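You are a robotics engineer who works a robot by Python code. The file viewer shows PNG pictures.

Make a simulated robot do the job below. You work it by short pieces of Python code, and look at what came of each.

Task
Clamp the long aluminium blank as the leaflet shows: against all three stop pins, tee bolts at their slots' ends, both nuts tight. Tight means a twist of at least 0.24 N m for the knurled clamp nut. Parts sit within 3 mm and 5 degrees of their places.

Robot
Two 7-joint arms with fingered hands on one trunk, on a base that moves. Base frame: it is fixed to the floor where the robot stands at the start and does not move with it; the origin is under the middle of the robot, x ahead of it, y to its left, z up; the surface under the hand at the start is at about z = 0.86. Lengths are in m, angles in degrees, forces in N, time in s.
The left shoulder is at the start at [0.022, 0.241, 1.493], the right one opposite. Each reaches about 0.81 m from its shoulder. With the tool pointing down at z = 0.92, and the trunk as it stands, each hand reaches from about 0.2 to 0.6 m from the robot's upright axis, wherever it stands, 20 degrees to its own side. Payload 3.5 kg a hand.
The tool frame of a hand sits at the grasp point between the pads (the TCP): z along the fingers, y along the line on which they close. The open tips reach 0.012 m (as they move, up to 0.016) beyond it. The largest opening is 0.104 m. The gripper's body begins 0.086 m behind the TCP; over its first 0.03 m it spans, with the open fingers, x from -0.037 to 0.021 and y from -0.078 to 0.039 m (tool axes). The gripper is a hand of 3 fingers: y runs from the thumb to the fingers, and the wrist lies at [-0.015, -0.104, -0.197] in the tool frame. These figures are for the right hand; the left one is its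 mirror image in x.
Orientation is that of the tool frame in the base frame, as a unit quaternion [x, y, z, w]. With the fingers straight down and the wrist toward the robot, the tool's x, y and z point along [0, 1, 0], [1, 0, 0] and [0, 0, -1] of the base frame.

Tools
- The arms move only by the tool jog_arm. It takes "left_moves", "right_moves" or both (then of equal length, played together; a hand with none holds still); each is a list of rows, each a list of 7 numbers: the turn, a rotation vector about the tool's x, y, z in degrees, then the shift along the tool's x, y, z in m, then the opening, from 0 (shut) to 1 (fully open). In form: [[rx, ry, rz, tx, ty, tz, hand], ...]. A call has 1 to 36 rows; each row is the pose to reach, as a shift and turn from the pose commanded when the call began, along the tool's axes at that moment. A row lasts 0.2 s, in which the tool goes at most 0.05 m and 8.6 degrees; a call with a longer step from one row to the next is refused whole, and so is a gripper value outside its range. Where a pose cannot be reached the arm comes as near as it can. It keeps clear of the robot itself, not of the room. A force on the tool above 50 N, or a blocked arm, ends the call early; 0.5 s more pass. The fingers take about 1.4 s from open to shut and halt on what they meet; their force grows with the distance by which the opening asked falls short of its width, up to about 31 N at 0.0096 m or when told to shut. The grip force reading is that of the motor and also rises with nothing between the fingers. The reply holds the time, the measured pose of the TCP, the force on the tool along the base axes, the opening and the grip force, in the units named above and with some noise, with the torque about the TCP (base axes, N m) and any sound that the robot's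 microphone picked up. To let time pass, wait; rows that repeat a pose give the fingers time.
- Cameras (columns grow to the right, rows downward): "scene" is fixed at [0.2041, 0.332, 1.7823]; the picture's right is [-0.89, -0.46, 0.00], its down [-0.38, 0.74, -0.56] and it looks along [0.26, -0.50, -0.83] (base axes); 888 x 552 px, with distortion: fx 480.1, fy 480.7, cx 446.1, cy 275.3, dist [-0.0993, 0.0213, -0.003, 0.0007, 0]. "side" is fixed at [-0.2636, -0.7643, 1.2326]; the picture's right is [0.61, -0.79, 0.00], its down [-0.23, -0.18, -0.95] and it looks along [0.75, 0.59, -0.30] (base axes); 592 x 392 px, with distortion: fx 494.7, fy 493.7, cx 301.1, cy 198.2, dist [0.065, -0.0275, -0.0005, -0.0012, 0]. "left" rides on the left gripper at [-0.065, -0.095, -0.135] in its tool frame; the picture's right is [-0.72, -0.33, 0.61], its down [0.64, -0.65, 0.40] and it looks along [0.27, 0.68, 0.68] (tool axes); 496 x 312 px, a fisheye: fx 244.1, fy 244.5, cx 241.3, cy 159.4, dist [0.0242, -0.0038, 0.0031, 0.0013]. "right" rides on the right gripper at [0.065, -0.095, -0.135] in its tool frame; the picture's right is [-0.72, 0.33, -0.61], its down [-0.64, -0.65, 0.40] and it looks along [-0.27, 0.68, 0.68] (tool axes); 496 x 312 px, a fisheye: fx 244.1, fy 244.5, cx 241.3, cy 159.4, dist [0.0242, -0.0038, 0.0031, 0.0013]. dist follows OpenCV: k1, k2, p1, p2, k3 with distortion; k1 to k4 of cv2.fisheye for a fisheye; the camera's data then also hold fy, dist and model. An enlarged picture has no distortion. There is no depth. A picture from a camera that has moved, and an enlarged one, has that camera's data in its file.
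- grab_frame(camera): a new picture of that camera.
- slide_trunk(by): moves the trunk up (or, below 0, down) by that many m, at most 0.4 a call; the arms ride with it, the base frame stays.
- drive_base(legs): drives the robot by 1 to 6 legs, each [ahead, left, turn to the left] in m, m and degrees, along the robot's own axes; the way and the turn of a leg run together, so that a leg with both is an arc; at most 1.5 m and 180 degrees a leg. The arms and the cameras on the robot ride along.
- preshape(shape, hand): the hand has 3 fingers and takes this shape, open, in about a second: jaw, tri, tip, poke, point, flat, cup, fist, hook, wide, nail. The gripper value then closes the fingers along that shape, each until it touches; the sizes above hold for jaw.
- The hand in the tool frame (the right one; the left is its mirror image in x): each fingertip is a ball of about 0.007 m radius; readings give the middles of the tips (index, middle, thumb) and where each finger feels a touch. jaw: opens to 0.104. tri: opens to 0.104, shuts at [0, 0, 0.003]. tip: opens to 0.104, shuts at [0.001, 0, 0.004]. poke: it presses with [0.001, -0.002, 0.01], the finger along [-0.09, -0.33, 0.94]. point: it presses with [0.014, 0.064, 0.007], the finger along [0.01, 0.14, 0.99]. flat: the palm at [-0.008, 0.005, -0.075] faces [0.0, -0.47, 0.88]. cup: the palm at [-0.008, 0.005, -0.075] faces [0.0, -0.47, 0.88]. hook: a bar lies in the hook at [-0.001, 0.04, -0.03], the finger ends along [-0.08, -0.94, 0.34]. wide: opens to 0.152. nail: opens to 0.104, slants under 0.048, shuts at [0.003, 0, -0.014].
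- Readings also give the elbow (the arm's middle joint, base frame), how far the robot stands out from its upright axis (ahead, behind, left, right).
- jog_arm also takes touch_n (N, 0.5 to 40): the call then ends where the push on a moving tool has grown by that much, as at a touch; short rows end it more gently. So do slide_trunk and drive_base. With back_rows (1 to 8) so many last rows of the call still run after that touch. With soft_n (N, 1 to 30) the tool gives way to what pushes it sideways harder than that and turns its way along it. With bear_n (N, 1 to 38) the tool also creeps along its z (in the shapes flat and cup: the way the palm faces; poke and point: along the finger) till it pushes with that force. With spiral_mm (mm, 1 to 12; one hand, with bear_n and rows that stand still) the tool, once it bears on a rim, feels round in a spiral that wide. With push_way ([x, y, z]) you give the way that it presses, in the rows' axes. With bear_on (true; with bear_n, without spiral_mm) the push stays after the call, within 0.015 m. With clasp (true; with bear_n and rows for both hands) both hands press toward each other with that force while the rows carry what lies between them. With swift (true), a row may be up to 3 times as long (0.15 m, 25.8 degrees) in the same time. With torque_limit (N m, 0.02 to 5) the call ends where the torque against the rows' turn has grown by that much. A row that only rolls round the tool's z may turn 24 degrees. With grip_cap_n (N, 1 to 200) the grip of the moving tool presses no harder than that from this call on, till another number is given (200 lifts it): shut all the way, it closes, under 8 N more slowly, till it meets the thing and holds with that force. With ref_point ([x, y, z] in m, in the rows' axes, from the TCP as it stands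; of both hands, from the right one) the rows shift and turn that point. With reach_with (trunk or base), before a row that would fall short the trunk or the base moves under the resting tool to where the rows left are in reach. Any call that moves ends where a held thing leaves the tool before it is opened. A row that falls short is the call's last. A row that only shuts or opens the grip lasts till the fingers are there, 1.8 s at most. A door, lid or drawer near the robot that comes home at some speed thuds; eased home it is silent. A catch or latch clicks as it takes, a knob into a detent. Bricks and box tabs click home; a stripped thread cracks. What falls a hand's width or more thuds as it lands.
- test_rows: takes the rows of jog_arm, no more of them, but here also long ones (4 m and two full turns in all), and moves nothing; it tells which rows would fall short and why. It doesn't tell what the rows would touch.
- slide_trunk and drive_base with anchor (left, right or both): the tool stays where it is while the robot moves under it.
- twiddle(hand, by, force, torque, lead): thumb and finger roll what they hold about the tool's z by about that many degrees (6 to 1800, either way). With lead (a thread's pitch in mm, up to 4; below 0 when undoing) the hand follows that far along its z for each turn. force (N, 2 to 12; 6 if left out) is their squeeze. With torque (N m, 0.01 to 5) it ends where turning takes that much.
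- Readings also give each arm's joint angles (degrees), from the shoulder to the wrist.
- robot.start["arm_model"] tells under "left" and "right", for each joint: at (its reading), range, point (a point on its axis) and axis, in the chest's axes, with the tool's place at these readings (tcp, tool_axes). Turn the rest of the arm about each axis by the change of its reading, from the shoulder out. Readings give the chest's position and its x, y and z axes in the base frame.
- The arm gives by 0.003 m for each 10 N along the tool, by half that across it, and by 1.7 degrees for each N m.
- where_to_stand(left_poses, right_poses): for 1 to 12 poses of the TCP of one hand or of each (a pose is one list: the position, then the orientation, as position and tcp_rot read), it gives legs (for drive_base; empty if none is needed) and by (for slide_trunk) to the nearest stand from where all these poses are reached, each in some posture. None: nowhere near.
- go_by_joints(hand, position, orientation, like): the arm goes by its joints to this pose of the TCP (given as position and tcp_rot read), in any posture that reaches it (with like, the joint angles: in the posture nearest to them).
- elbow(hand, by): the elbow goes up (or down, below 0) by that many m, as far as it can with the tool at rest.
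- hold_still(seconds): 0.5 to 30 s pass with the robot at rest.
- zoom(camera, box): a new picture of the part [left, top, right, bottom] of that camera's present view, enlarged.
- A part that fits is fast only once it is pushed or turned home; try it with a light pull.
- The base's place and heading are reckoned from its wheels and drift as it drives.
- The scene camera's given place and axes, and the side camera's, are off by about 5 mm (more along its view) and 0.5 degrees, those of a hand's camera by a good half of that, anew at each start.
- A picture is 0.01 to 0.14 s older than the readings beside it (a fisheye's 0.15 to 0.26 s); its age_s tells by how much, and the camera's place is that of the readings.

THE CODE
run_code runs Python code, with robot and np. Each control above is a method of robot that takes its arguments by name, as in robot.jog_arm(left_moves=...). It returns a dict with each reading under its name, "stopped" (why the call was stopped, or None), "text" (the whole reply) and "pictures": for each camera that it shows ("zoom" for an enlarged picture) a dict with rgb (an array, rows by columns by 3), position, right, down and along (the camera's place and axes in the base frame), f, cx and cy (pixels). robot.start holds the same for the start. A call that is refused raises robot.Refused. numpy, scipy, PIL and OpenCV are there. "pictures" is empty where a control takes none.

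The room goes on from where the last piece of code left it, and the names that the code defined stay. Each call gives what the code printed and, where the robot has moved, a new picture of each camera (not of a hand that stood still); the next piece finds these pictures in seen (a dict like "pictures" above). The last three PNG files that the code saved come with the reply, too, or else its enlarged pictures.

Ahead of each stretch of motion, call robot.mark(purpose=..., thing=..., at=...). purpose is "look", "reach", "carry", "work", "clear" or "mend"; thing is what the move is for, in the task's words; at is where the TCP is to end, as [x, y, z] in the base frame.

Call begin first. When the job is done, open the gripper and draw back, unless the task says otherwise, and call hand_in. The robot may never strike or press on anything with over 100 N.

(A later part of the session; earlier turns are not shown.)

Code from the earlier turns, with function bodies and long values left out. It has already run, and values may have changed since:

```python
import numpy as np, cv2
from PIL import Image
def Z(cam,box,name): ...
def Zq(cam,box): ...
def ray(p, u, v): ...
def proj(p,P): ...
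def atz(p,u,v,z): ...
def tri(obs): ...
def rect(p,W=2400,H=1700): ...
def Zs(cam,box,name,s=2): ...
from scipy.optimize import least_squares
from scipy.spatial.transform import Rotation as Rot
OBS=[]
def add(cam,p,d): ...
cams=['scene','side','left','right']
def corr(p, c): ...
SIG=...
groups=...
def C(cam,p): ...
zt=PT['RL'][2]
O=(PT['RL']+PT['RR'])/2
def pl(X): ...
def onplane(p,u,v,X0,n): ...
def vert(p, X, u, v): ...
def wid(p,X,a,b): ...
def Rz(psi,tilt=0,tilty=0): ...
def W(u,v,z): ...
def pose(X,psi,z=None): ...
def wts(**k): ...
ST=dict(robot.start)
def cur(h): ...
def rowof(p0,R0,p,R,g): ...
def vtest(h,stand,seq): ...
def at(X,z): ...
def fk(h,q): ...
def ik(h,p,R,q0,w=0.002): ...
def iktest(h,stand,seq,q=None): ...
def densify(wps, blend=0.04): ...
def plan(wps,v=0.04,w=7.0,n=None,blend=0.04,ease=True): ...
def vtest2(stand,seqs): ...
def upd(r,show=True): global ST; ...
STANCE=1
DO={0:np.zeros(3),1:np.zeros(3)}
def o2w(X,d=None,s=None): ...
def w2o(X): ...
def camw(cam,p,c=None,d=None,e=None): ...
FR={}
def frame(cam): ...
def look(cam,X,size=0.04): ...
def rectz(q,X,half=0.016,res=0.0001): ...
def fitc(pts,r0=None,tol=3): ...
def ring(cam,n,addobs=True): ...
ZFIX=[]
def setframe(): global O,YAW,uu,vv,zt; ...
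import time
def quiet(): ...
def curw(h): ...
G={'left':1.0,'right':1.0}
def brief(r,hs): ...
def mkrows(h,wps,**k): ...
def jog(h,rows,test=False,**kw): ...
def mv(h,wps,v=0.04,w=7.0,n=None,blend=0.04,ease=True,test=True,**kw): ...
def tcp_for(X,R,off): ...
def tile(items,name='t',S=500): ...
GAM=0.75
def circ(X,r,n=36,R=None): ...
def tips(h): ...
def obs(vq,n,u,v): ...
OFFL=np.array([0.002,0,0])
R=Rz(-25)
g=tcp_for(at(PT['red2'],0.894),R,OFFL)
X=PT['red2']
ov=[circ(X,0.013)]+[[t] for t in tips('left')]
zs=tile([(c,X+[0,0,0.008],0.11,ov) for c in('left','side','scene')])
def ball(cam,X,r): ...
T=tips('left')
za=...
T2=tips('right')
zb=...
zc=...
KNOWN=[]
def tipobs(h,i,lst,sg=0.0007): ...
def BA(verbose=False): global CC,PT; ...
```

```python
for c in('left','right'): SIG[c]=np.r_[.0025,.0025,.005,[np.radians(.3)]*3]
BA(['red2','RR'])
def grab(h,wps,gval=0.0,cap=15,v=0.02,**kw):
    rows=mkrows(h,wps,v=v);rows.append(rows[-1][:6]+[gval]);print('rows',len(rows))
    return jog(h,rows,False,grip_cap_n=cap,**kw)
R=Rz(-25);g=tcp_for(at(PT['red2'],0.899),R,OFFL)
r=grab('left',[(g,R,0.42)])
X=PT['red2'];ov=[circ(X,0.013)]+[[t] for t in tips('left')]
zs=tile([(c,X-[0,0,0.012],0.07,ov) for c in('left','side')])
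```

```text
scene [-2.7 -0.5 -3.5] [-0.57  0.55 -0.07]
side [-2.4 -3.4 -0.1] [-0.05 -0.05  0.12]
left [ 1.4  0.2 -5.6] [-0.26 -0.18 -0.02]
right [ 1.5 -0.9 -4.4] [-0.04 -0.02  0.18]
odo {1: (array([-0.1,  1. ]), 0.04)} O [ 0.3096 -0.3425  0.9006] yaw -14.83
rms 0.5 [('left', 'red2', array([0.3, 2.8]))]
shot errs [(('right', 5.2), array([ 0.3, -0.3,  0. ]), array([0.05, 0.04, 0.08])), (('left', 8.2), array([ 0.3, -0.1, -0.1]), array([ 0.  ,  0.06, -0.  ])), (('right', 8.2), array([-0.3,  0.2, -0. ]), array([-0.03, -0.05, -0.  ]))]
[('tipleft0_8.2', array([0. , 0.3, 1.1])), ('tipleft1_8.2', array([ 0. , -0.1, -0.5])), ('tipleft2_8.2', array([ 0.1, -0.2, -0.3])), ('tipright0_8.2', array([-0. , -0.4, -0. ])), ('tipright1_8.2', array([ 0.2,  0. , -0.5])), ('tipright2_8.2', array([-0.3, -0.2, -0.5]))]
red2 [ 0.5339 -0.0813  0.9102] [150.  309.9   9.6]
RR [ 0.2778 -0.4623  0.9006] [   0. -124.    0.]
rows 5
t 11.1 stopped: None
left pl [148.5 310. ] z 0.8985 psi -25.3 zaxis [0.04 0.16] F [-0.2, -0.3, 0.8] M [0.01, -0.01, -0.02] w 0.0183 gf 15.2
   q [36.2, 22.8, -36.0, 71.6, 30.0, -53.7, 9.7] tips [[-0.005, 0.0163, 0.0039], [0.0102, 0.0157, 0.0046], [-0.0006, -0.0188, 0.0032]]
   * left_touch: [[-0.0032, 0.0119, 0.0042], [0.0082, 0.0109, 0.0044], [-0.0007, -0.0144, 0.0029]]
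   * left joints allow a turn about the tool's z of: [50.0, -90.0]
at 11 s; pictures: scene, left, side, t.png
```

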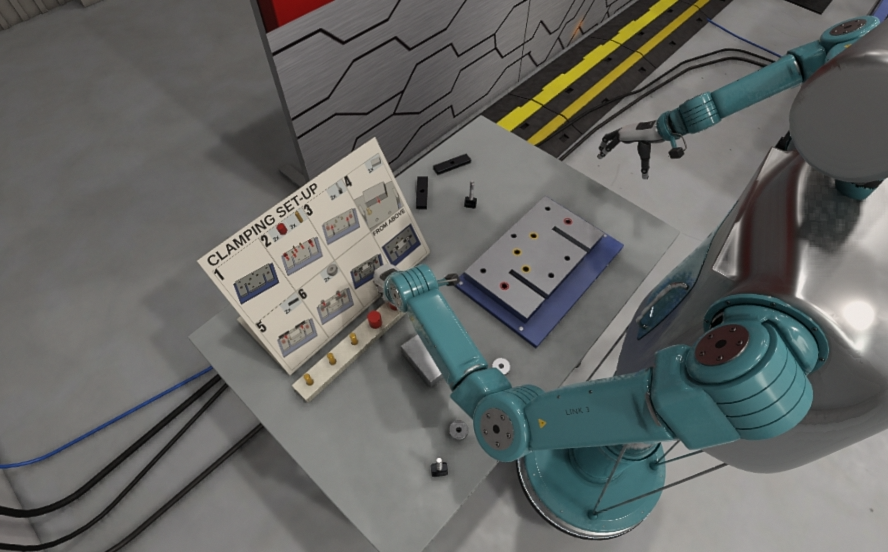

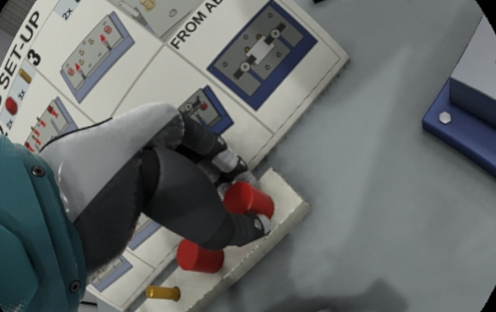

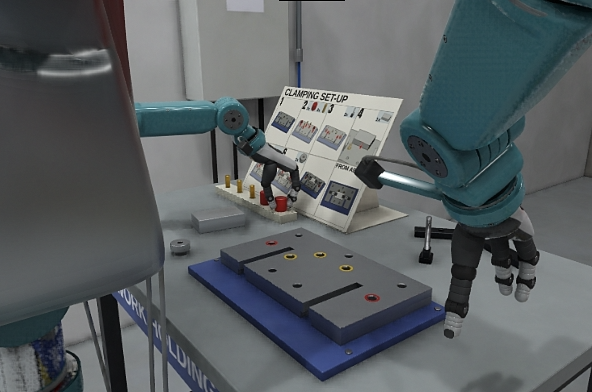

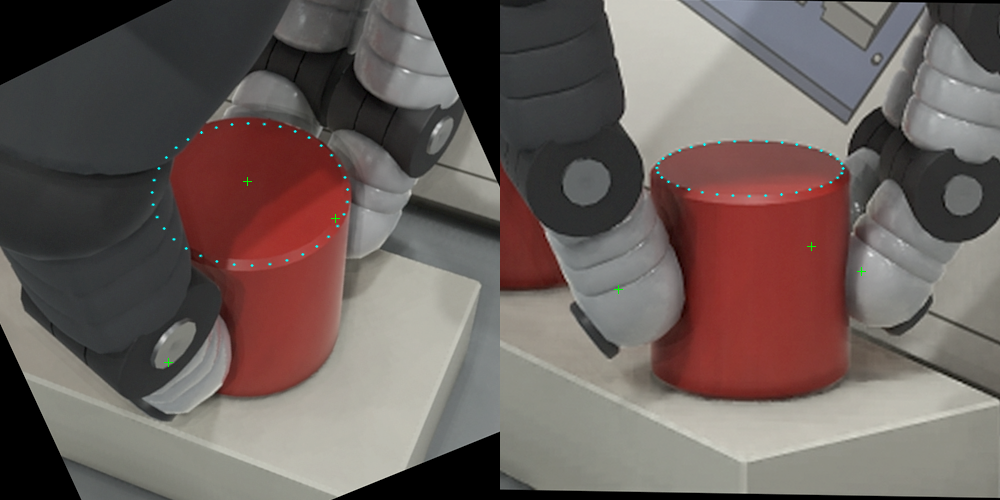

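```python
def inhand(h,X):
    p,R=curw(h);return R.inv().apply(np.array(X)-p)
def toW(h,x):
    p,R=curw(h);return p+R.apply(x)
off=inhand('left',PT['red2']);print(off)   # top centre in the tool frame
p0,R0=curw('left');R=Rz(-50)
g=tcp_for(at(PT['RR'],zt+0.004+0.019+0.030),R,off)
robot.mark(purpose='carry',thing='red heel post',at=w2o(g-[0,0,0.023]).tolist())
r=mv('left',[(at(p0,p0[2]+0.012),R0,0,0.0),(at(p0,0.972),R0,0,(0.04,0.08)),(at(g,0.972),R,0,(0.08,0.02)),(g,R,0)],v=0.035)
X=toW('left',off);ov=[circ(X,0.013),circ(X-[0,0,.029],0.014),circ(PT['RR'],0.0105)]
zs=tile([(c,X-[0,0,0.028],0.08,ov) for c in('left','side','right')])
```

```text
[ 0.0002  0.0015 -0.0117]
rows 18
t 13.3 stopped: stopped in row 9 (left hand): the held thing left the tool; the commanded pose is now the measured one
left pl [ 97.1 160.2] z 0.9724 psi -33.5 zaxis [ 0.16 -0.05] F [0.5, 0.4, -0.1] M [0.0, 0.0, 0.03] w 0.0017 gf 0.1
   q [35.9, 15.3, -43.5, 94.4, 20.6, -73.4, 22.1] tips [[-0.0055, 0.0078, 0.0046], [0.0108, 0.0065, 0.0046], [-0.0003, -0.0105, 0.0028]]
   * left joints allow a turn about the tool's z of: [100.0, -90.0]
   * stopped in row 9 (left hand): the held thing left the tool; the commanded pose is now the measured one
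at 14 s; pictures: scene, left, side, t.png
```

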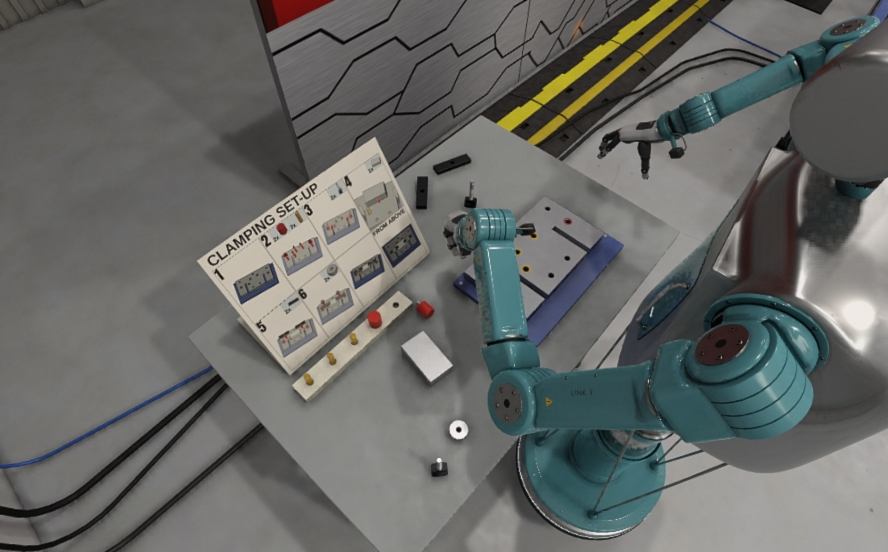

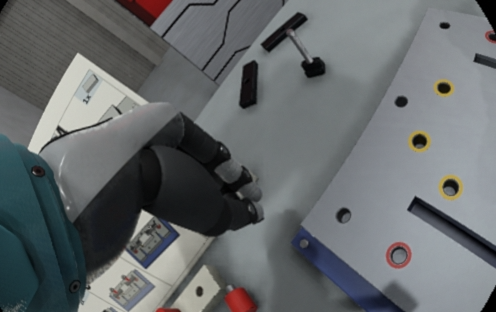

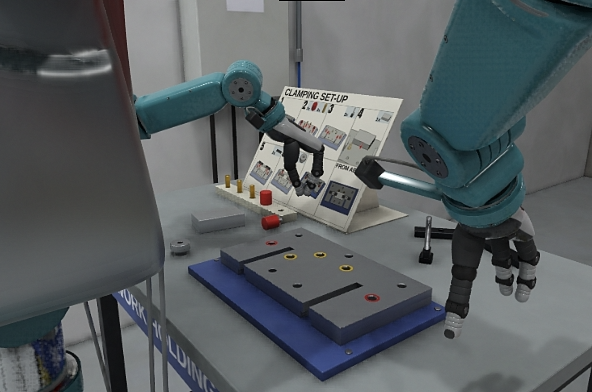

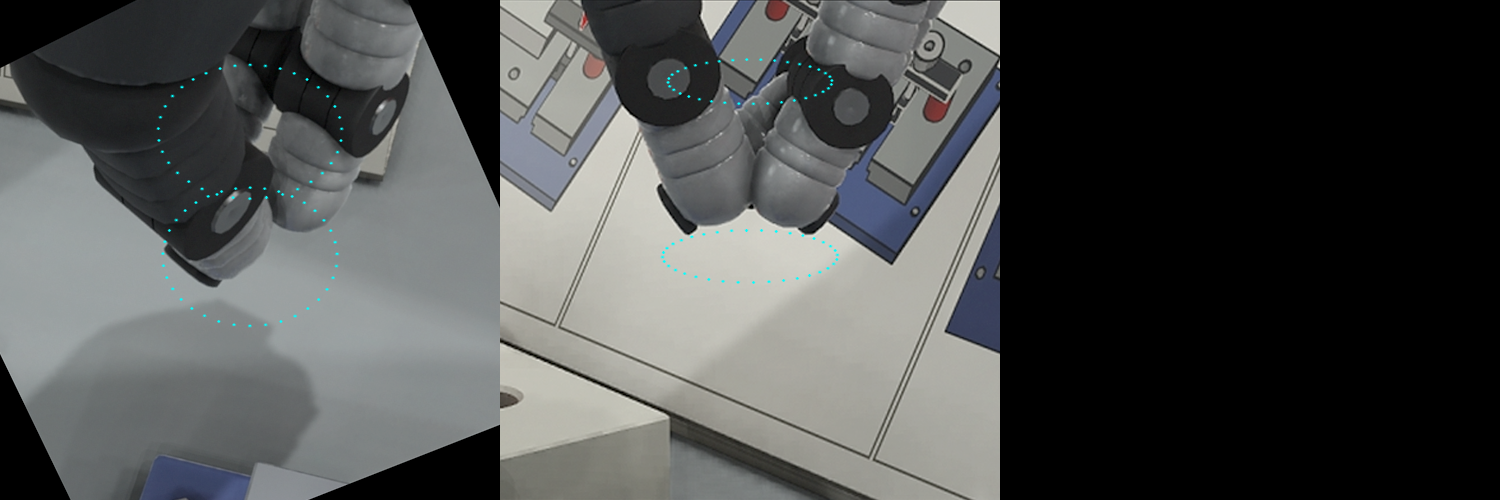

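```python
SC=C('scene',robot.start['pictures']['scene']);SD=C('side',robot.start['pictures']['side'])
X,res=tri([(SC,425,310),(SD,271,221)]);print(X,res,pl(X))
zs=tile([(c,X,0.09) for c in('left','side','scene')])
p=frame('left');print(p['position'],cur('left')[0]+cur('left')[1].apply([-.065,-.095,-.135]))
for n in('RL','Y1','Y2','Y3'): ring('left',n)
```

```text
[ 0.4743 -0.1027  0.876 ] [0.0013 0.0013] [ 97.88   273.9567 -24.5737]
[ 0.3299 -0.217   1.1063] [ 0.329  -0.2154  1.1071]
left RL off [1.28 1.83] r 10.43 cov 1.0
left Y1 off [1.36 1.93] r 10.39 cov 1.0
left Y2 off [1.24 2.01] r 10.39 cov 1.0
left Y3 off [1.16 2.29] r 10.39 cov 1.0
at 14 s; pictures: t.png
```

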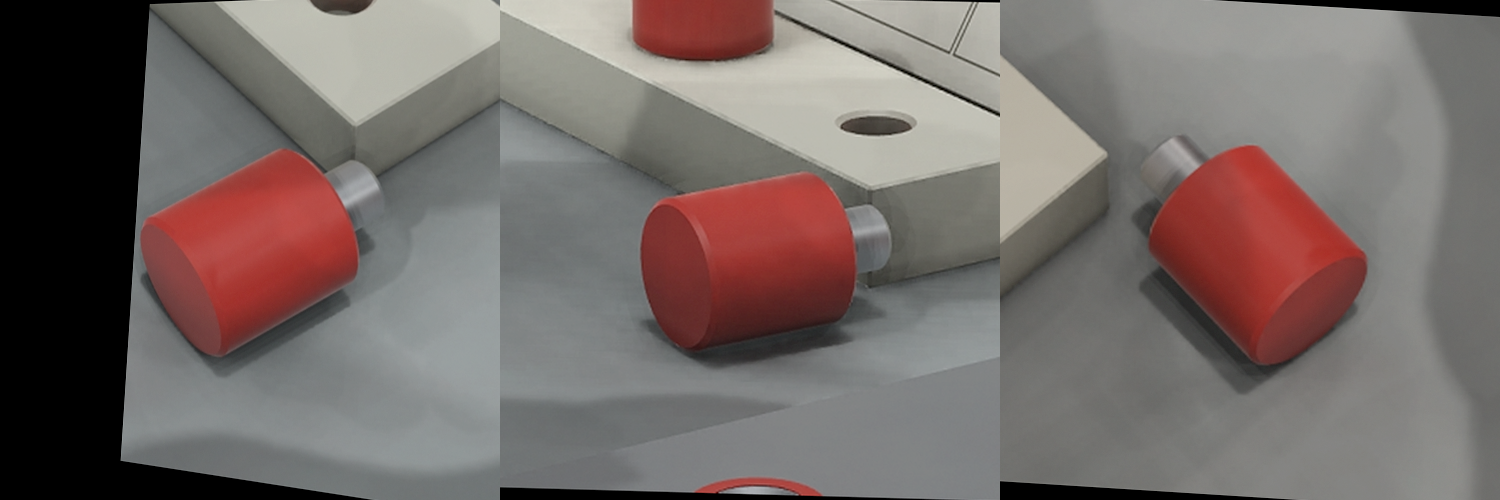

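```python
for i in range(4):
    r=robot.grab_frame(camera='left');print(r.get('clock'),r.get('left_position'),r.get('left_tcp_rot'),r['pictures']['left']['position'],r['pictures']['left']['along'])
print(r['text'])
print(ST['left_position'],ST['left_tcp_rot'])
quiet()
```

```text
None None None [ 0.3317 -0.2151  1.1064] [ 0.7198 -0.1552 -0.6765]
None None None [ 0.3317 -0.2151  1.1064] [ 0.7198 -0.1552 -0.6765]
None None None [ 0.3317 -0.2151  1.1064] [ 0.7198 -0.1552 -0.6765]
None None None [ 0.3317 -0.2151  1.1064] [ 0.7198 -0.1552 -0.6765]
taken
[0.4445, -0.2138, 0.9724] [0.881, 0.473, 0.001, 0.001]
at 14 s; pictures: q.png
```

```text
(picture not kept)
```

```python
for i in range(5):
    r=upd(robot.hold_still(seconds=0.5),False);p=robot.grab_frame(camera='left')['pictures']['left']
    print(r['clock'],r['left_position'],r['left_tcp_rot'],r['right_position'],p['position'],p['along'],r['left_contact_force'],r['left_moment'],r['left_joint angles'])
    ring('left','Y2',False)
quiet()
```

```text
14.1 [0.4444, -0.2139, 0.9724] [0.881, 0.473, 0.001, 0.001] [0.2092, -0.6306, 0.9752] [ 0.3317 -0.2152  1.1064] [ 0.72   -0.1548 -0.6764] [-0.4, -0.3, -0.3] [-0.03, 0.02, -0.04] [35.9, 15.3, -43.5, 94.4, 20.6, -73.4, 22.1]
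left Y2 off [1.13 1.22] r 10.42 cov 1.0
14.6 [0.4443, -0.2142, 0.9724] [0.881, 0.472, 0.001, 0.0] [0.2089, -0.6316, 0.9759] [ 0.3315 -0.2154  1.1065] [ 0.7201 -0.1549 -0.6764] [-0.9, -0.8, 0.0] [0.02, -0.01, -0.02] [35.9, 15.3, -43.5, 94.4, 20.6, -73.5, 22.1]
left Y2 off [1.02 0.86] r 10.42 cov 1.0
15.1 [0.4443, -0.2143, 0.9724] [0.881, 0.472, 0.001, 0.0] [0.2089, -0.6316, 0.9759] [ 0.3315 -0.2155  1.1065] [ 0.72   -0.155  -0.6764] [-0.2, -0.2, -0.4] [0.01, 0.02, -0.01] [35.9, 15.3, -43.5, 94.4, 20.6, -73.5, 22.1]
left Y2 off [1.07 0.87] r 10.42 cov 1.0
15.7 [0.4443, -0.2142, 0.9724] [0.881, 0.472, 0.001, 0.0] [0.2089, -0.6316, 0.9759] [ 0.3315 -0.2155  1.1065] [ 0.72   -0.155  -0.6764] [0.5, -1.0, -0.3] [0.01, 0.01, 0.03] [35.9, 15.3, -43.5, 94.4, 20.6, -73.5, 22.1]
left Y2 off [1.05 0.86] r 10.42 cov 1.0
16.2 [0.4443, -0.2142, 0.9724] [0.881, 0.472, 0.001, 0.0] [0.2089, -0.6316, 0.9759] [ 0.3315 -0.2155  1.1065] [ 0.7201 -0.1549 -0.6764] [-0.3, -0.1, 0.6] [0.01, -0.03, 0.01] [35.9, 15.3, -43.5, 94.4, 20.6, -73.5, 22.1]
left Y2 off [1.07 0.84] r 10.42 cov 1.0
at 16 s; pictures: scene, side, q.png
```

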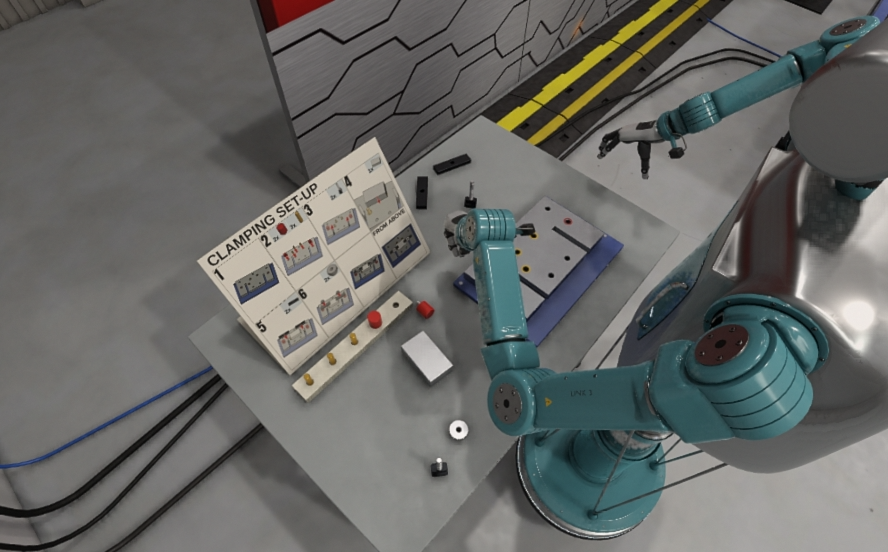

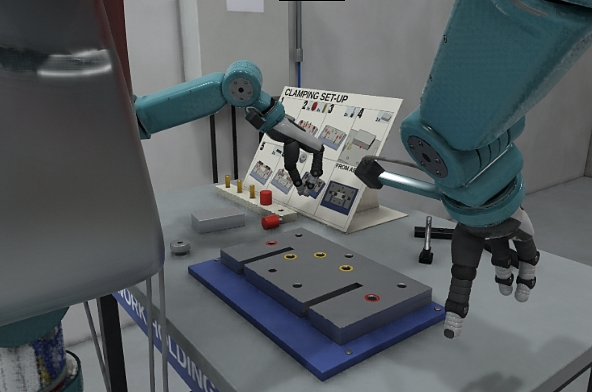

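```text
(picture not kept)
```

```python
OBS=[o for o in OBS if not(o[1].get('shot',('',0))[0]=='left' and o[1]['shot'][1]==13.3)]
for n in('RL','RR','Y1','Y2','Y3'): ring('left',n);ring('right',n)
T=tips('left')
za=tile([(c,(T[0]+T[2])/2,0.05,[ball(c,T[j],0.007) for j in range(3)]+[[t] for t in T]) for c in('side','left','scene')],'ta')
T2=tips('right')
zb=tile([(c,T2[i],0.045,[ball(c,T2[j],0.007) for j in range(3)]+[[t] for t in T2]) for c,i in(('side',0),('scene',0),('right',0))],'tb')
zs=tile([(c,X,0.08) for c in('left','side','scene')],'t')
```

```text
left RL off [1.16 0.76] r 10.43 cov 1.0
left RR off [1.16 1.61] r 10.41 cov 1.0
right RR off [0.67 0.  ] r 10.42 cov 1.0
left Y1 off [1.13 0.81] r 10.41 cov 1.0
right Y1 off [ 0.42 -0.36] r 10.48 cov 1.0
left Y2 off [1.06 0.84] r 10.42 cov 1.0
right Y2 off [ 0.36 -0.38] r 10.43 cov 1.0
left Y3 off [1.05 0.98] r 10.39 cov 1.0
right Y3 off [ 0.45 -0.19] r 10.42 cov 1.0
at 16 s; pictures: ta.png, tb.png, t.png
```

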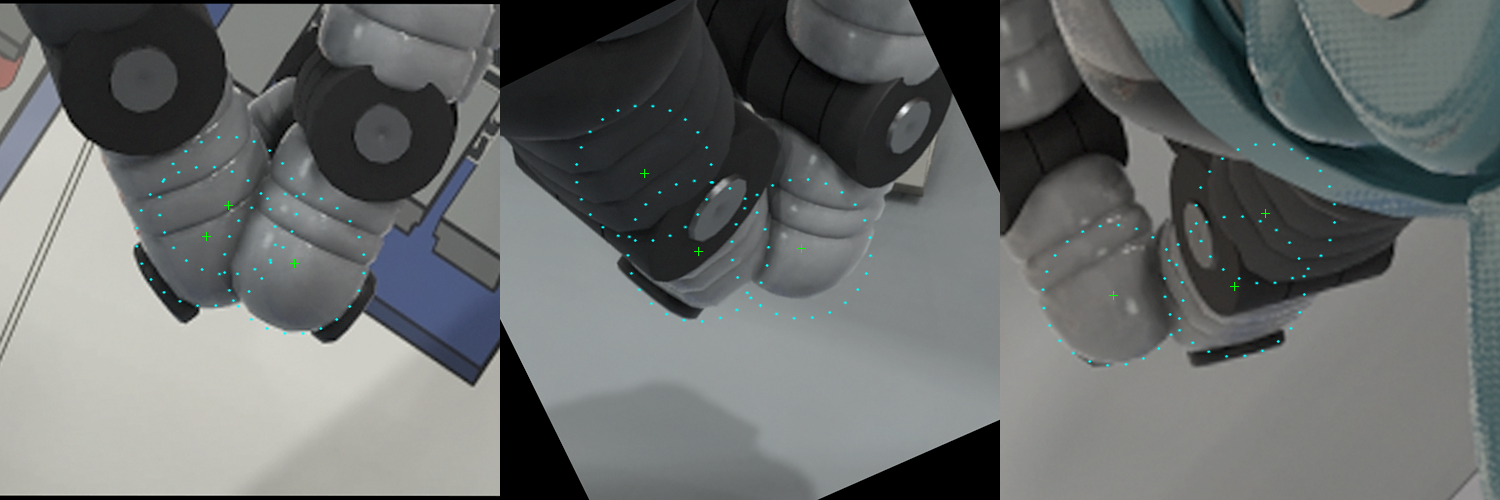

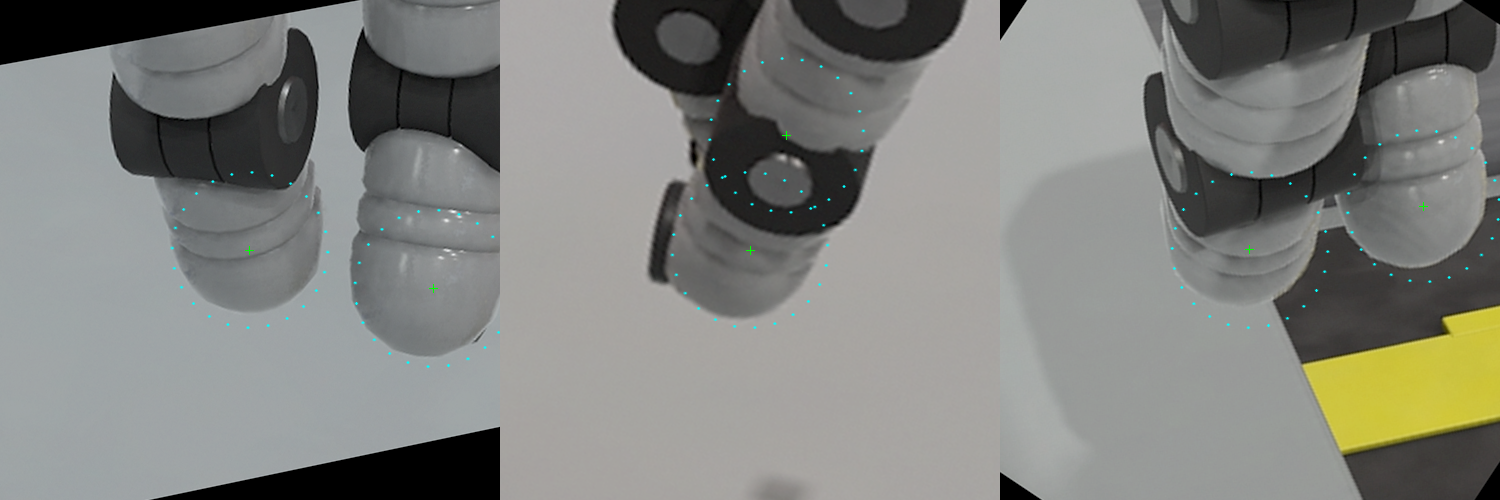

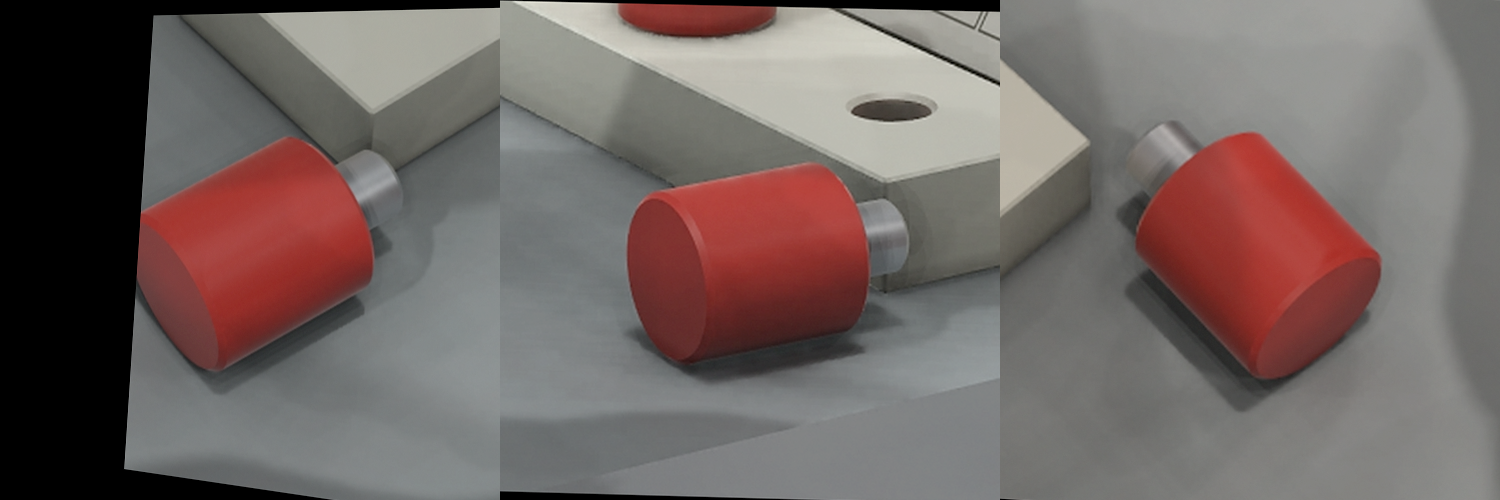

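```python
tipobs('left',0,[(za[0],297,267),(za[1],306,238),(za[2],106,297)])
tipobs('left',2,[(za[0],207,240)],0.0015)
tipobs('right',0,[(zb[0],247,239),(zb[1],241,247),(zb[2],242,234)])
tipobs('right',1,[(zb[0],426,281),(zb[2],412,196)])
KNOWN=[(n,X_,s_,sg if not n.endswith('8.2') else 0.002) for n,X_,s_,sg in KNOWN]
UNSET={5.2,8.2}
_src='''
'''
def BA(verbose=False):
    global CC,PT
    names=sorted({o[2] for o in OBS});idx={n:i for i,n in enumerate(names)}
    sts=[s for s in DO if s>0]
    keys=[];ko=[]
    for cam,p,n,u,v in OBS:
        k=(cam,p.get('shot',(cam,0))[1] if cam in('left','right') else 0)
        if k not in [a[0] for a in keys]: keys.append((k,p))
        ko.append([a[0] for a in keys].index(k))
    ko=np.array(ko);io=np.array([idx[o[2]] for o in OBS])
    xy=np.array([[(o[3]-o[1]['cx'])/o[1]['f'],(o[4]-o[1]['cy'])/o[1]['f']] for o in OBS]);fs=np.array([o[1]['f'] for o in OBS])
    sm=np.array([0.0005 if o[2].startswith('tip') else 0.0002 for o in OBS])
    hk=[i for i,(k,p) in enumerate(keys) if k[0] in('left','right')]
    n1=24;n2=n1+3*len(sts);n3=n2+6*len(hk)
    x0=np.r_[np.concatenate([CC[c] for c in cams]),np.concatenate([DO[s] for s in sts]),np.zeros(6*len(hk)),np.concatenate([PT[n] for n in names])]
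    se=np.array([np.r_[[0.0004]*3,[np.radians(0.08)]*3]*(3 if keys[i][0][1] in UNSET else 1) for i in hk])
    def f(x):
        Cm={c:x[6*i:6*i+6] for i,c in enumerate(cams)};D={0:np.zeros(3),**{s:x[n1+3*i:n1+3*i+3] for i,s in enumerate(sts)}}
        E=x[n2:n3].reshape(-1,6);P=x[n3:].reshape(-1,3)
        qs=[camw(k[0],p,Cm[k[0]],D[p.get('stance',0)],E[hk.index(i)] if i in hk else None) for i,(k,p) in enumerate(keys)]
        Rs=np.array([[q['right'],q['down'],q['along']] for q in qs]);ps=np.array([q['position'] for q in qs])
        c=np.einsum('nij,nj->ni',Rs[ko],P[io]-ps[ko])
        r=[((c[:,:2]/c[:,2:]-xy)/np.hypot(1/fs,sm/c[:,2])[:,None]).ravel()]
        r+=[Cm[c_]/SIG[c_] for c_ in cams]+[D[s]/[.02,.02,.03] for s in sts]+[(E/se).ravel()]
        for g in groups:
            z=P[[idx[n] for n in g],2];r.append((z-z.mean())/0.0002)
        for n,z,sg in ZFIX: r.append([(P[idx[n],2]-z)/sg])
        for n,X,s_,sg in KNOWN: r.append((P[idx[n]]-o2w(X,D[s_],s_))/sg)
        return np.concatenate(r)
    s=least_squares(f,x0,x_scale=0.001,loss='soft_l1',f_scale=2,max_nfev=25)
    CC={c:s.x[6*i:6*i+6] for i,c in enumerate(cams)}
    for i,k in enumerate(sts): DO[k]=s.x[n1+3*i:n1+3*i+3]
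    for n,i in idx.items(): PT[n]=s.x[n3+3*i:n3+3*i+3]
    setframe()
    print([(c,(CC[c][:3]*1000).round(1).tolist(),np.degrees(CC[c][3:]).round(2).tolist()) for c in cams])
    print('odo',{k:((DO[k][:2]*1000).round(1),round(float(np.degrees(DO[k][2])),2)) for k in sts},'O',O,'yaw',round(YAW,2))
    r=s.fun[:2*len(OBS)].reshape(-1,2)
    print('rms',np.sqrt((r**2).mean()).round(2),[(OBS[i][0],OBS[i][2],r[i].round(1)) for i in np.where(np.abs(r).max(1)>2.5)[0]])
    E=s.x[n2:n3].reshape(-1,6);print('shot errs',[(keys[k][0],(E[j,:3]*1000).round(1).tolist(),np.degrees(E[j,3:]).round(2).tolist()) for j,k in enumerate(hk)][-3:])
    if verbose:
        for n in verbose: print(n,PT[n],pl(PT[n]).round(1))
obs(zs[0],'rkRF',373,110);obs(zs[1],'rkRF',385,180);obs(zs[2],'rkRF',89,143)
obs(zs[1],'lyTop',166,279);obs(zs[2],'lyTop',317,316);PT['lyTop']=X.copy()
obs(zs[1],'lyPeg',393,235);obs(zs[2],'lyPeg',150,147);obs(zs[0],'lyPeg',378,181);PT['lyPeg']=X.copy()
BA(['red1','RL','lyTop','lyPeg','rkRF'])
d=PT['lyPeg']-PT['lyTop'];print(np.linalg.norm(d),np.degrees(np.arctan2(d[1],d[0])))
quiet()
```

```text
[('scene', [1.1, -1.3, -2.2], [-0.56, 0.43, -0.03]), ('side', [-1.9, -2.3, -0.5], [0.01, -0.06, 0.11]), ('left', [2.7, 0.3, -6.7], [-0.16, -0.18, -0.13]), ('right', [1.7, 0.3, -4.7], [-0.01, -0.02, 0.15])]
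odo {1: (array([0.1, 0.9]), 0.01)} O [ 0.3089 -0.3435  0.9009] yaw -14.81
rms 1.84 [('left', 'red2', array([0.4, 2.7])), ('left', 'tipleft0_16.2', array([-2.4,  2.8])), ('scene', 'tipleft0_16.2', array([ 27.2, -12.4]))]
shot errs [(('right', 8.2), [-0.4, -0.1, -0.0], [0.02, -0.06, -0.01]), (('left', 16.2), [0.3, -0.1, -0.1], [0.02, 0.07, -0.06]), (('right', 16.2), [-0.1, -0.0, -0.0], [0.02, -0.04, 0.06])]
red1 [ 0.5484 -0.025   0.911 ] [150.1 369.2  10.1]
RL [ 0.3405 -0.2238  0.901 ] [ -0.  123.8   0. ]
lyTop [ 0.4582 -0.1     0.8749] [ 82.1 273.5 -26. ]
lyPeg [ 0.4975 -0.1127  0.8747] [123.3 271.3 -26.2]
rkRF [ 0.5046 -0.1055  0.8805] [128.4 280.1 -20.4]
0.04131441161566537 -17.892320505456105
at 16 s; pictures: q.png
```

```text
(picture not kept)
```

```python
OBS=[o for o in OBS if not(o[0]=='scene' and o[2]=='tipleft0_16.2')]
BA(['red1','RL','lyTop','lyPeg'])
def mv(h,wps,v=0.04,w=7.0,n=None,blend=0.04,ease=True,test=True,still=2,**kw):
    rows=mkrows(h,wps,v=v,w=w,n=n,blend=blend,ease=ease);rows+=[rows[-1]]*still;print('rows',len(rows))
    return jog(h,rows,test,**kw)
OFFL=np.array([0.0015,-0.001,0])
R=Rz(-25);g=tcp_for(at(PT['red1'],0.901),R,OFFL)
robot.mark(purpose='reach',thing='red heel post',at=w2o(g).tolist())
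r=mv('left',[(at(g,0.972),R,0.45,(0.1,0.035)),(at(g,0.927),R,0.45)])
X=PT['red1'];ov=[circ(X,0.013)]+[[t] for t in tips('left')]
zs=tile([(c,X+[0,0,0.004],0.08,ov) for c in('left','side')])
```

```text
[('scene', [-1.1, 0.1, -3.7], [-0.53, 0.5, -0.02]), ('side', [-2.5, -2.3, -1.7], [-0.01, -0.04, 0.12]), ('left', [1.7, 0.8, -6.1], [-0.17, -0.13, -0.09]), ('right', [1.5, -0.1, -4.9], [-0.05, -0.0, 0.17])]
odo {1: (array([-0.6,  0.4]), 0.03)} O [ 0.309  -0.3431  0.9003] yaw -14.84
rms 0.5 [('left', 'red2', array([0.5, 2.6]))]
shot errs [(('right', 8.2), [-0.4, -0.1, -0.0], [0.01, -0.07, -0.01]), (('left', 16.2), [0.4, 0.0, 0.0], [0.01, 0.07, -0.04]), (('right', 16.2), [-0.1, -0.0, -0.0], [0.01, -0.03, 0.05])]
red1 [ 0.5491 -0.024   0.9103] [150.4 370.   10. ]
RL [ 0.3408 -0.2232  0.9003] [  0.  124.1   0. ]
lyTop [ 0.4587 -0.0992  0.8741] [ 82.2 274.2 -26.1]
lyPeg [ 0.4981 -0.1119  0.8739] [123.6 271.9 -26.4]
rows 11
t 18.4 stopped: None
left pl [151.  368.5] z 0.928 psi -24.7 zaxis [-0.1  -0.06] F [-0.3, 0.9, 0.5] M [-0.02, -0.04, -0.01] w 0.0467 gf 0.0
   q [36.9, 29.0, -31.7, 73.3, 37.7, -56.0, 3.4] tips [[-0.0067, 0.0301, 0.0045], [0.0119, 0.0306, 0.0036], [0.0003, -0.0314, 0.0029]]
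   * left_mean force: [0.47, -0.29, -0.3]
   * right_mean force: [0.1, 0.1, 0.02]
   * left joints allow a turn about the tool's z of: [50.0, -100.0]
at 18 s; pictures: scene, left, side, t.png
```

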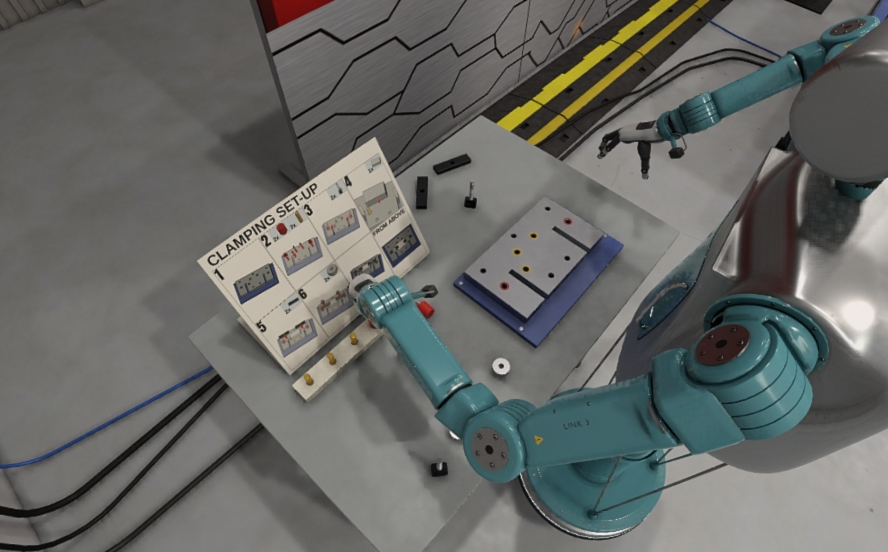

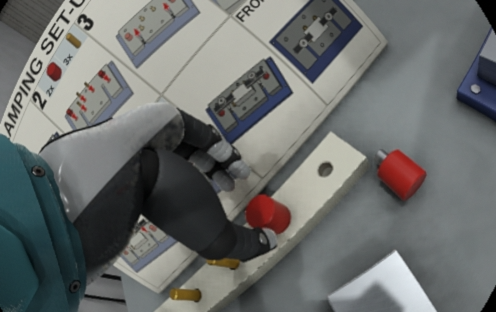

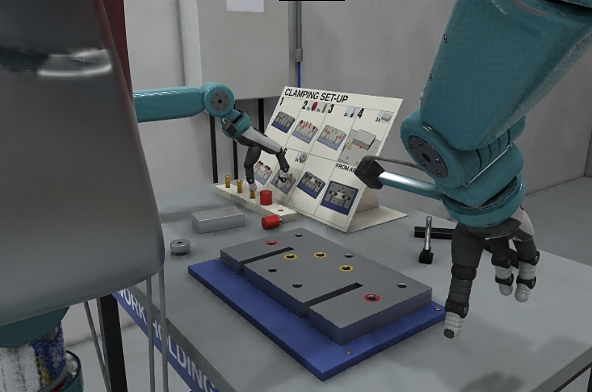

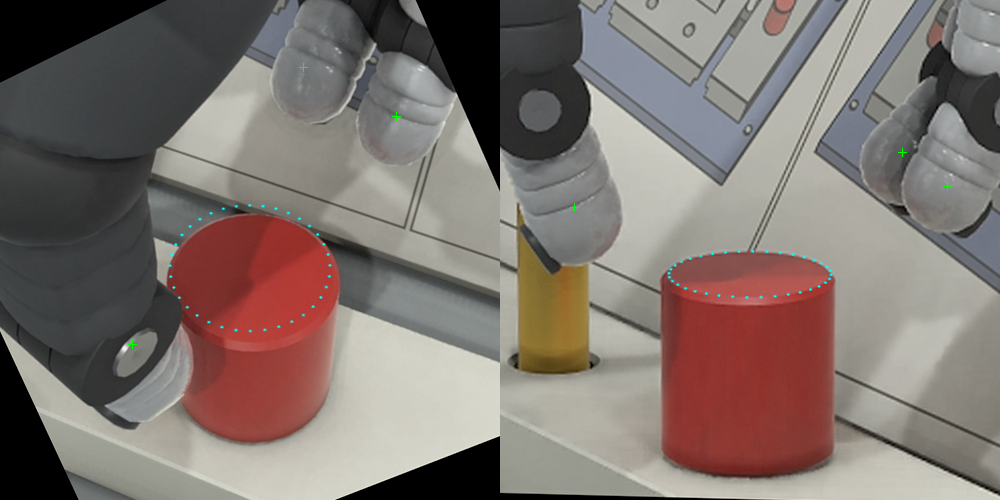

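```python
def camR(p):
    M=np.array([p['right'],p['down'],p['along']]).T;U,_,Vt=np.linalg.svd(M);return Rot.from_matrix(U@Vt)
MOUNT={}
for h in('left','right'):
    p=robot.start['pictures'][h];P=np.array(robot.start[h+'_position']);R=Rot.from_quat(robot.start[h+'_tcp_rot'])
    MOUNT[h]=(R.inv().apply(p['position']-P),R.inv()*camR(p));print(MOUNT[h][0],MOUNT[h][1].as_rotvec())
p=FR[('left',16.2)];R=Rot.from_quat([0.881,0.472,0.001,0]);print(R.inv().apply(p['position']-np.array([0.4443,-0.2142,0.9724])),(R.inv()*camR(p)).as_rotvec())
p=FR[('right',16.2)];print(p['position'],p['along'])
quiet()
```

```text
[-0.0638 -0.0942 -0.1345] [-0.6764 -0.8359 -2.3449]
[ 0.0646 -0.0952 -0.1356] [-0.6806  0.8383  2.3436]
[-0.0633 -0.0931 -0.1343] [-0.6788 -0.838  -2.3449]
[ 0.1279 -0.5507  1.1111] [ 0.6269 -0.3842 -0.6779]
at 18 s; pictures: q.png
```

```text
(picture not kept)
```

```python
r=upd(robot.hold_still(seconds=0.5),False);brief(r,['left','right'])
for h in('left','right'):
    p=frame(h);P,R=cur(h);print(R.inv().apply(p['position']-P),(R.inv()*camR(p)).as_rotvec(), 'base diff',p['position']-P-R.apply(MOUNT[h][0]))
ov=[circ(X,0.013)]+[[t] for t in tips('left')]
zs=tile([(c,X+[0,0,0.004],0.08,ov) for c in('left','side')])
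```

```text
t 18.9 stopped: None
left pl [150.9 368.1] z 0.928 psi -24.7 zaxis [-0.1  -0.06] F [0.6, 0.0, -0.4] M [0.02, 0.03, 0.0] w 0.0467 gf 0.0
   q [36.8, 29.0, -31.7, 73.4, 37.7, -56.0, 3.5] tips [[-0.0067, 0.0301, 0.0045], [0.0119, 0.0306, 0.0036], [0.0003, -0.0314, 0.0029]]
right pl [ -23.4 -304.1] z 0.9759 psi -10.0 zaxis [0. 0.] F [0.2, 0.2, 0.8] M [0.01, -0.02, -0.01] w 0.1036 gf 0.0
   q [-7.3, 91.6, -30.1, 126.2, 22.1, -37.1, 73.5] tips [[0.0064, 0.0579, 0.0033], [-0.0111, 0.0587, 0.0041], [0.0003, -0.0587, 0.0017]]
   * left_mean force: [0.32, 0.18, 0.08]
   * right_mean force: [0.03, 0.4, 0.04]
[-0.0652 -0.0959 -0.1333] [-0.6764 -0.8396 -2.3459] base diff [-0.0022 -0.0005 -0.0012]
[ 0.0657 -0.0938 -0.1352] [-0.6802  0.8359  2.3441] base diff [ 0.0016  0.0009 -0.0004]
at 19 s; pictures: scene, side, t.png
```

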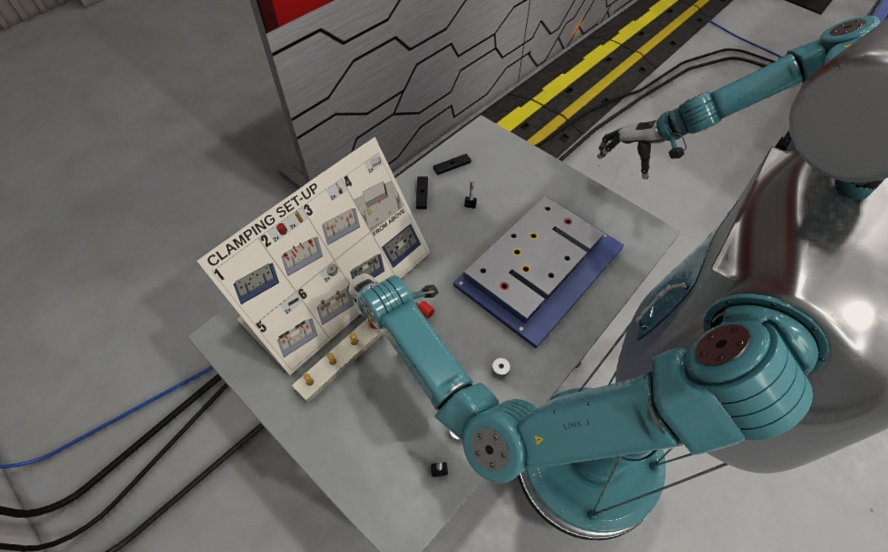

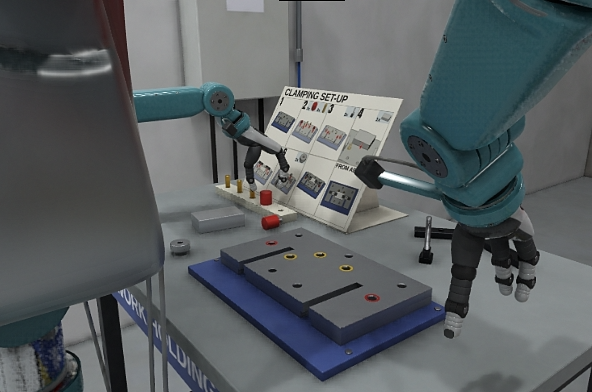

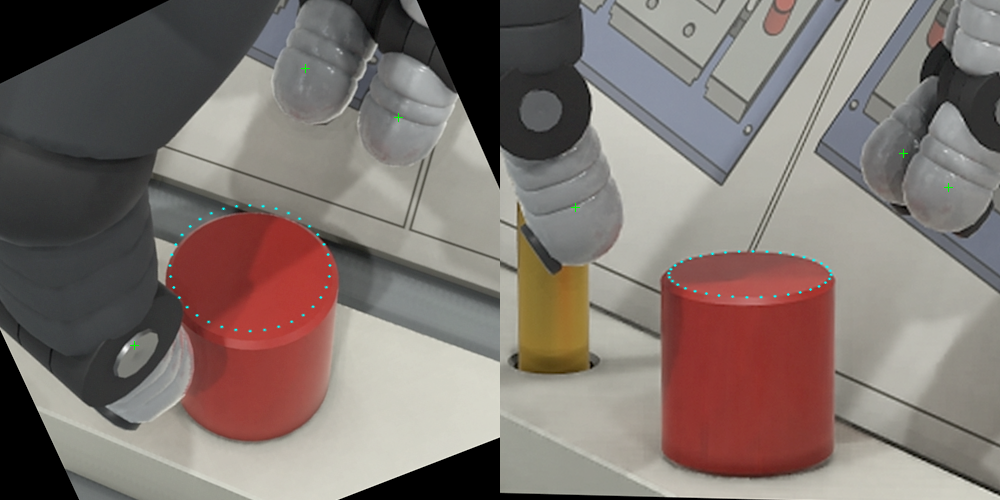

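```python
def setcam(z,h,P,R):
    z['position']=np.array(P)+R.apply(MOUNT[h][0]);z['right'],z['down'],z['along']=(R*MOUNT[h][1]).as_matrix().T
OLD={('left',5.2):([0.266,-0.2861,1.0082],[0.766,0.643,0,0]),('right',5.2):([0.2097,-0.6309,0.9775],[0.766,0.643,0,0]),('left',16.2):([0.4443,-0.2142,0.9724],[0.881,0.4724,0.001,0.0004]),('right',16.2):([0.2089,-0.6316,0.9759],[0.766,0.643,0,0])}
for o in OBS:
    k=o[1].get('shot')
    if k in OLD: setcam(o[1],k[0],OLD[k][0],Rot.from_quat(OLD[k][1]))
UNSET={8.2}
_look=look
def look(cam,X,size=0.04):
    z=_look(cam,X,size)
    if z is not None and cam in('left','right'): setcam(z,cam,*cur(cam))
    return z
setcam(zs[0]['z'],'left',*cur('left'))
obs(zs[0],'red1',252,277)
tipobs('left',0,[(zs[0],401,123),(zs[1],446,190)]);tipobs('left',1,[(zs[0],314,83)])
BA(['red1','RL','lyTop','lyPeg'])
def mv(h,wps,v=0.04,w=7.0,n=None,blend=0.04,ease=True,test=True,**kw):
    rows=mkrows(h,wps,v=v,w=w,n=n,blend=blend,ease=ease);print('rows',len(rows))
    r=jog(h,rows,test,**kw);time.sleep(0.8);return r
R=Rz(-25);g=tcp_for(at(PT['red1'],0.901),R,OFFL)
r=grab('left',[(g,R,0.40)],gval=0.205,cap=8);time.sleep(0.8)
X=PT['red1'];ov=[circ(X,0.013)]+[[t] for t in tips('left')]
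zs=tile([(c,X-[0,0,0.012],0.07,ov) for c in('left','side')])
```

```text
[('scene', [-2.1, 0.2, -4.0], [-0.52, 0.49, -0.0]), ('side', [-2.5, -2.5, -0.7], [0.01, -0.02, 0.11]), ('left', [1.3, 0.8, -5.2], [-0.14, -0.18, -0.1]), ('right', [1.0, -1.1, -4.3], [-0.08, 0.05, 0.16])]
odo {1: (array([0.5, 0.8]), 0.03)} O [ 0.31   -0.3425  0.9003] yaw -14.85
rms 0.51 [('left', 'red2', array([0.5, 2.6]))]
shot errs [(('left', 16.2), [0.1, -0.2, 0.1], [0.04, 0.01, -0.03]), (('right', 16.2), [-0.4, -0.1, -0.0], [0.01, -0.06, 0.05]), (('left', 18.9), [0.4, 0.2, -0.0], [-0.03, 0.05, -0.01])]
red1 [ 0.5504 -0.0233  0.9104] [150.5 370.1  10.1]
RL [ 0.3418 -0.2226  0.9003] [ -0.  124.1   0. ]
lyTop [ 0.4598 -0.0986  0.8742] [ 82.3 274.2 -26.1]
lyPeg [ 0.4992 -0.1114  0.874 ] [123.6 271.9 -26.3]
rows 5
t 21.7 stopped: None
left pl [150.  369.4] z 0.8991 psi -25.3 zaxis [0.25 0.03] F [-1.0, 1.6, -0.5] M [-0.01, 0.04, 0.0] w 0.0242 gf 7.6
   q [36.2, 27.4, -32.3, 68.4, 37.7, -51.2, 0.8] tips [[-0.0061, 0.0167, 0.0042], [0.0109, 0.0172, 0.0032], [0.0001, -0.0206, 0.003]]
   * left_touch: [[-0.004, 0.0121, 0.0049], [0.0088, 0.011, 0.003], [-0.0001, -0.0137, 0.0029]]
   * left joints allow a turn about the tool's z of: [50.0, -100.0]
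at 22 s; pictures: scene, left, side, t.png
```

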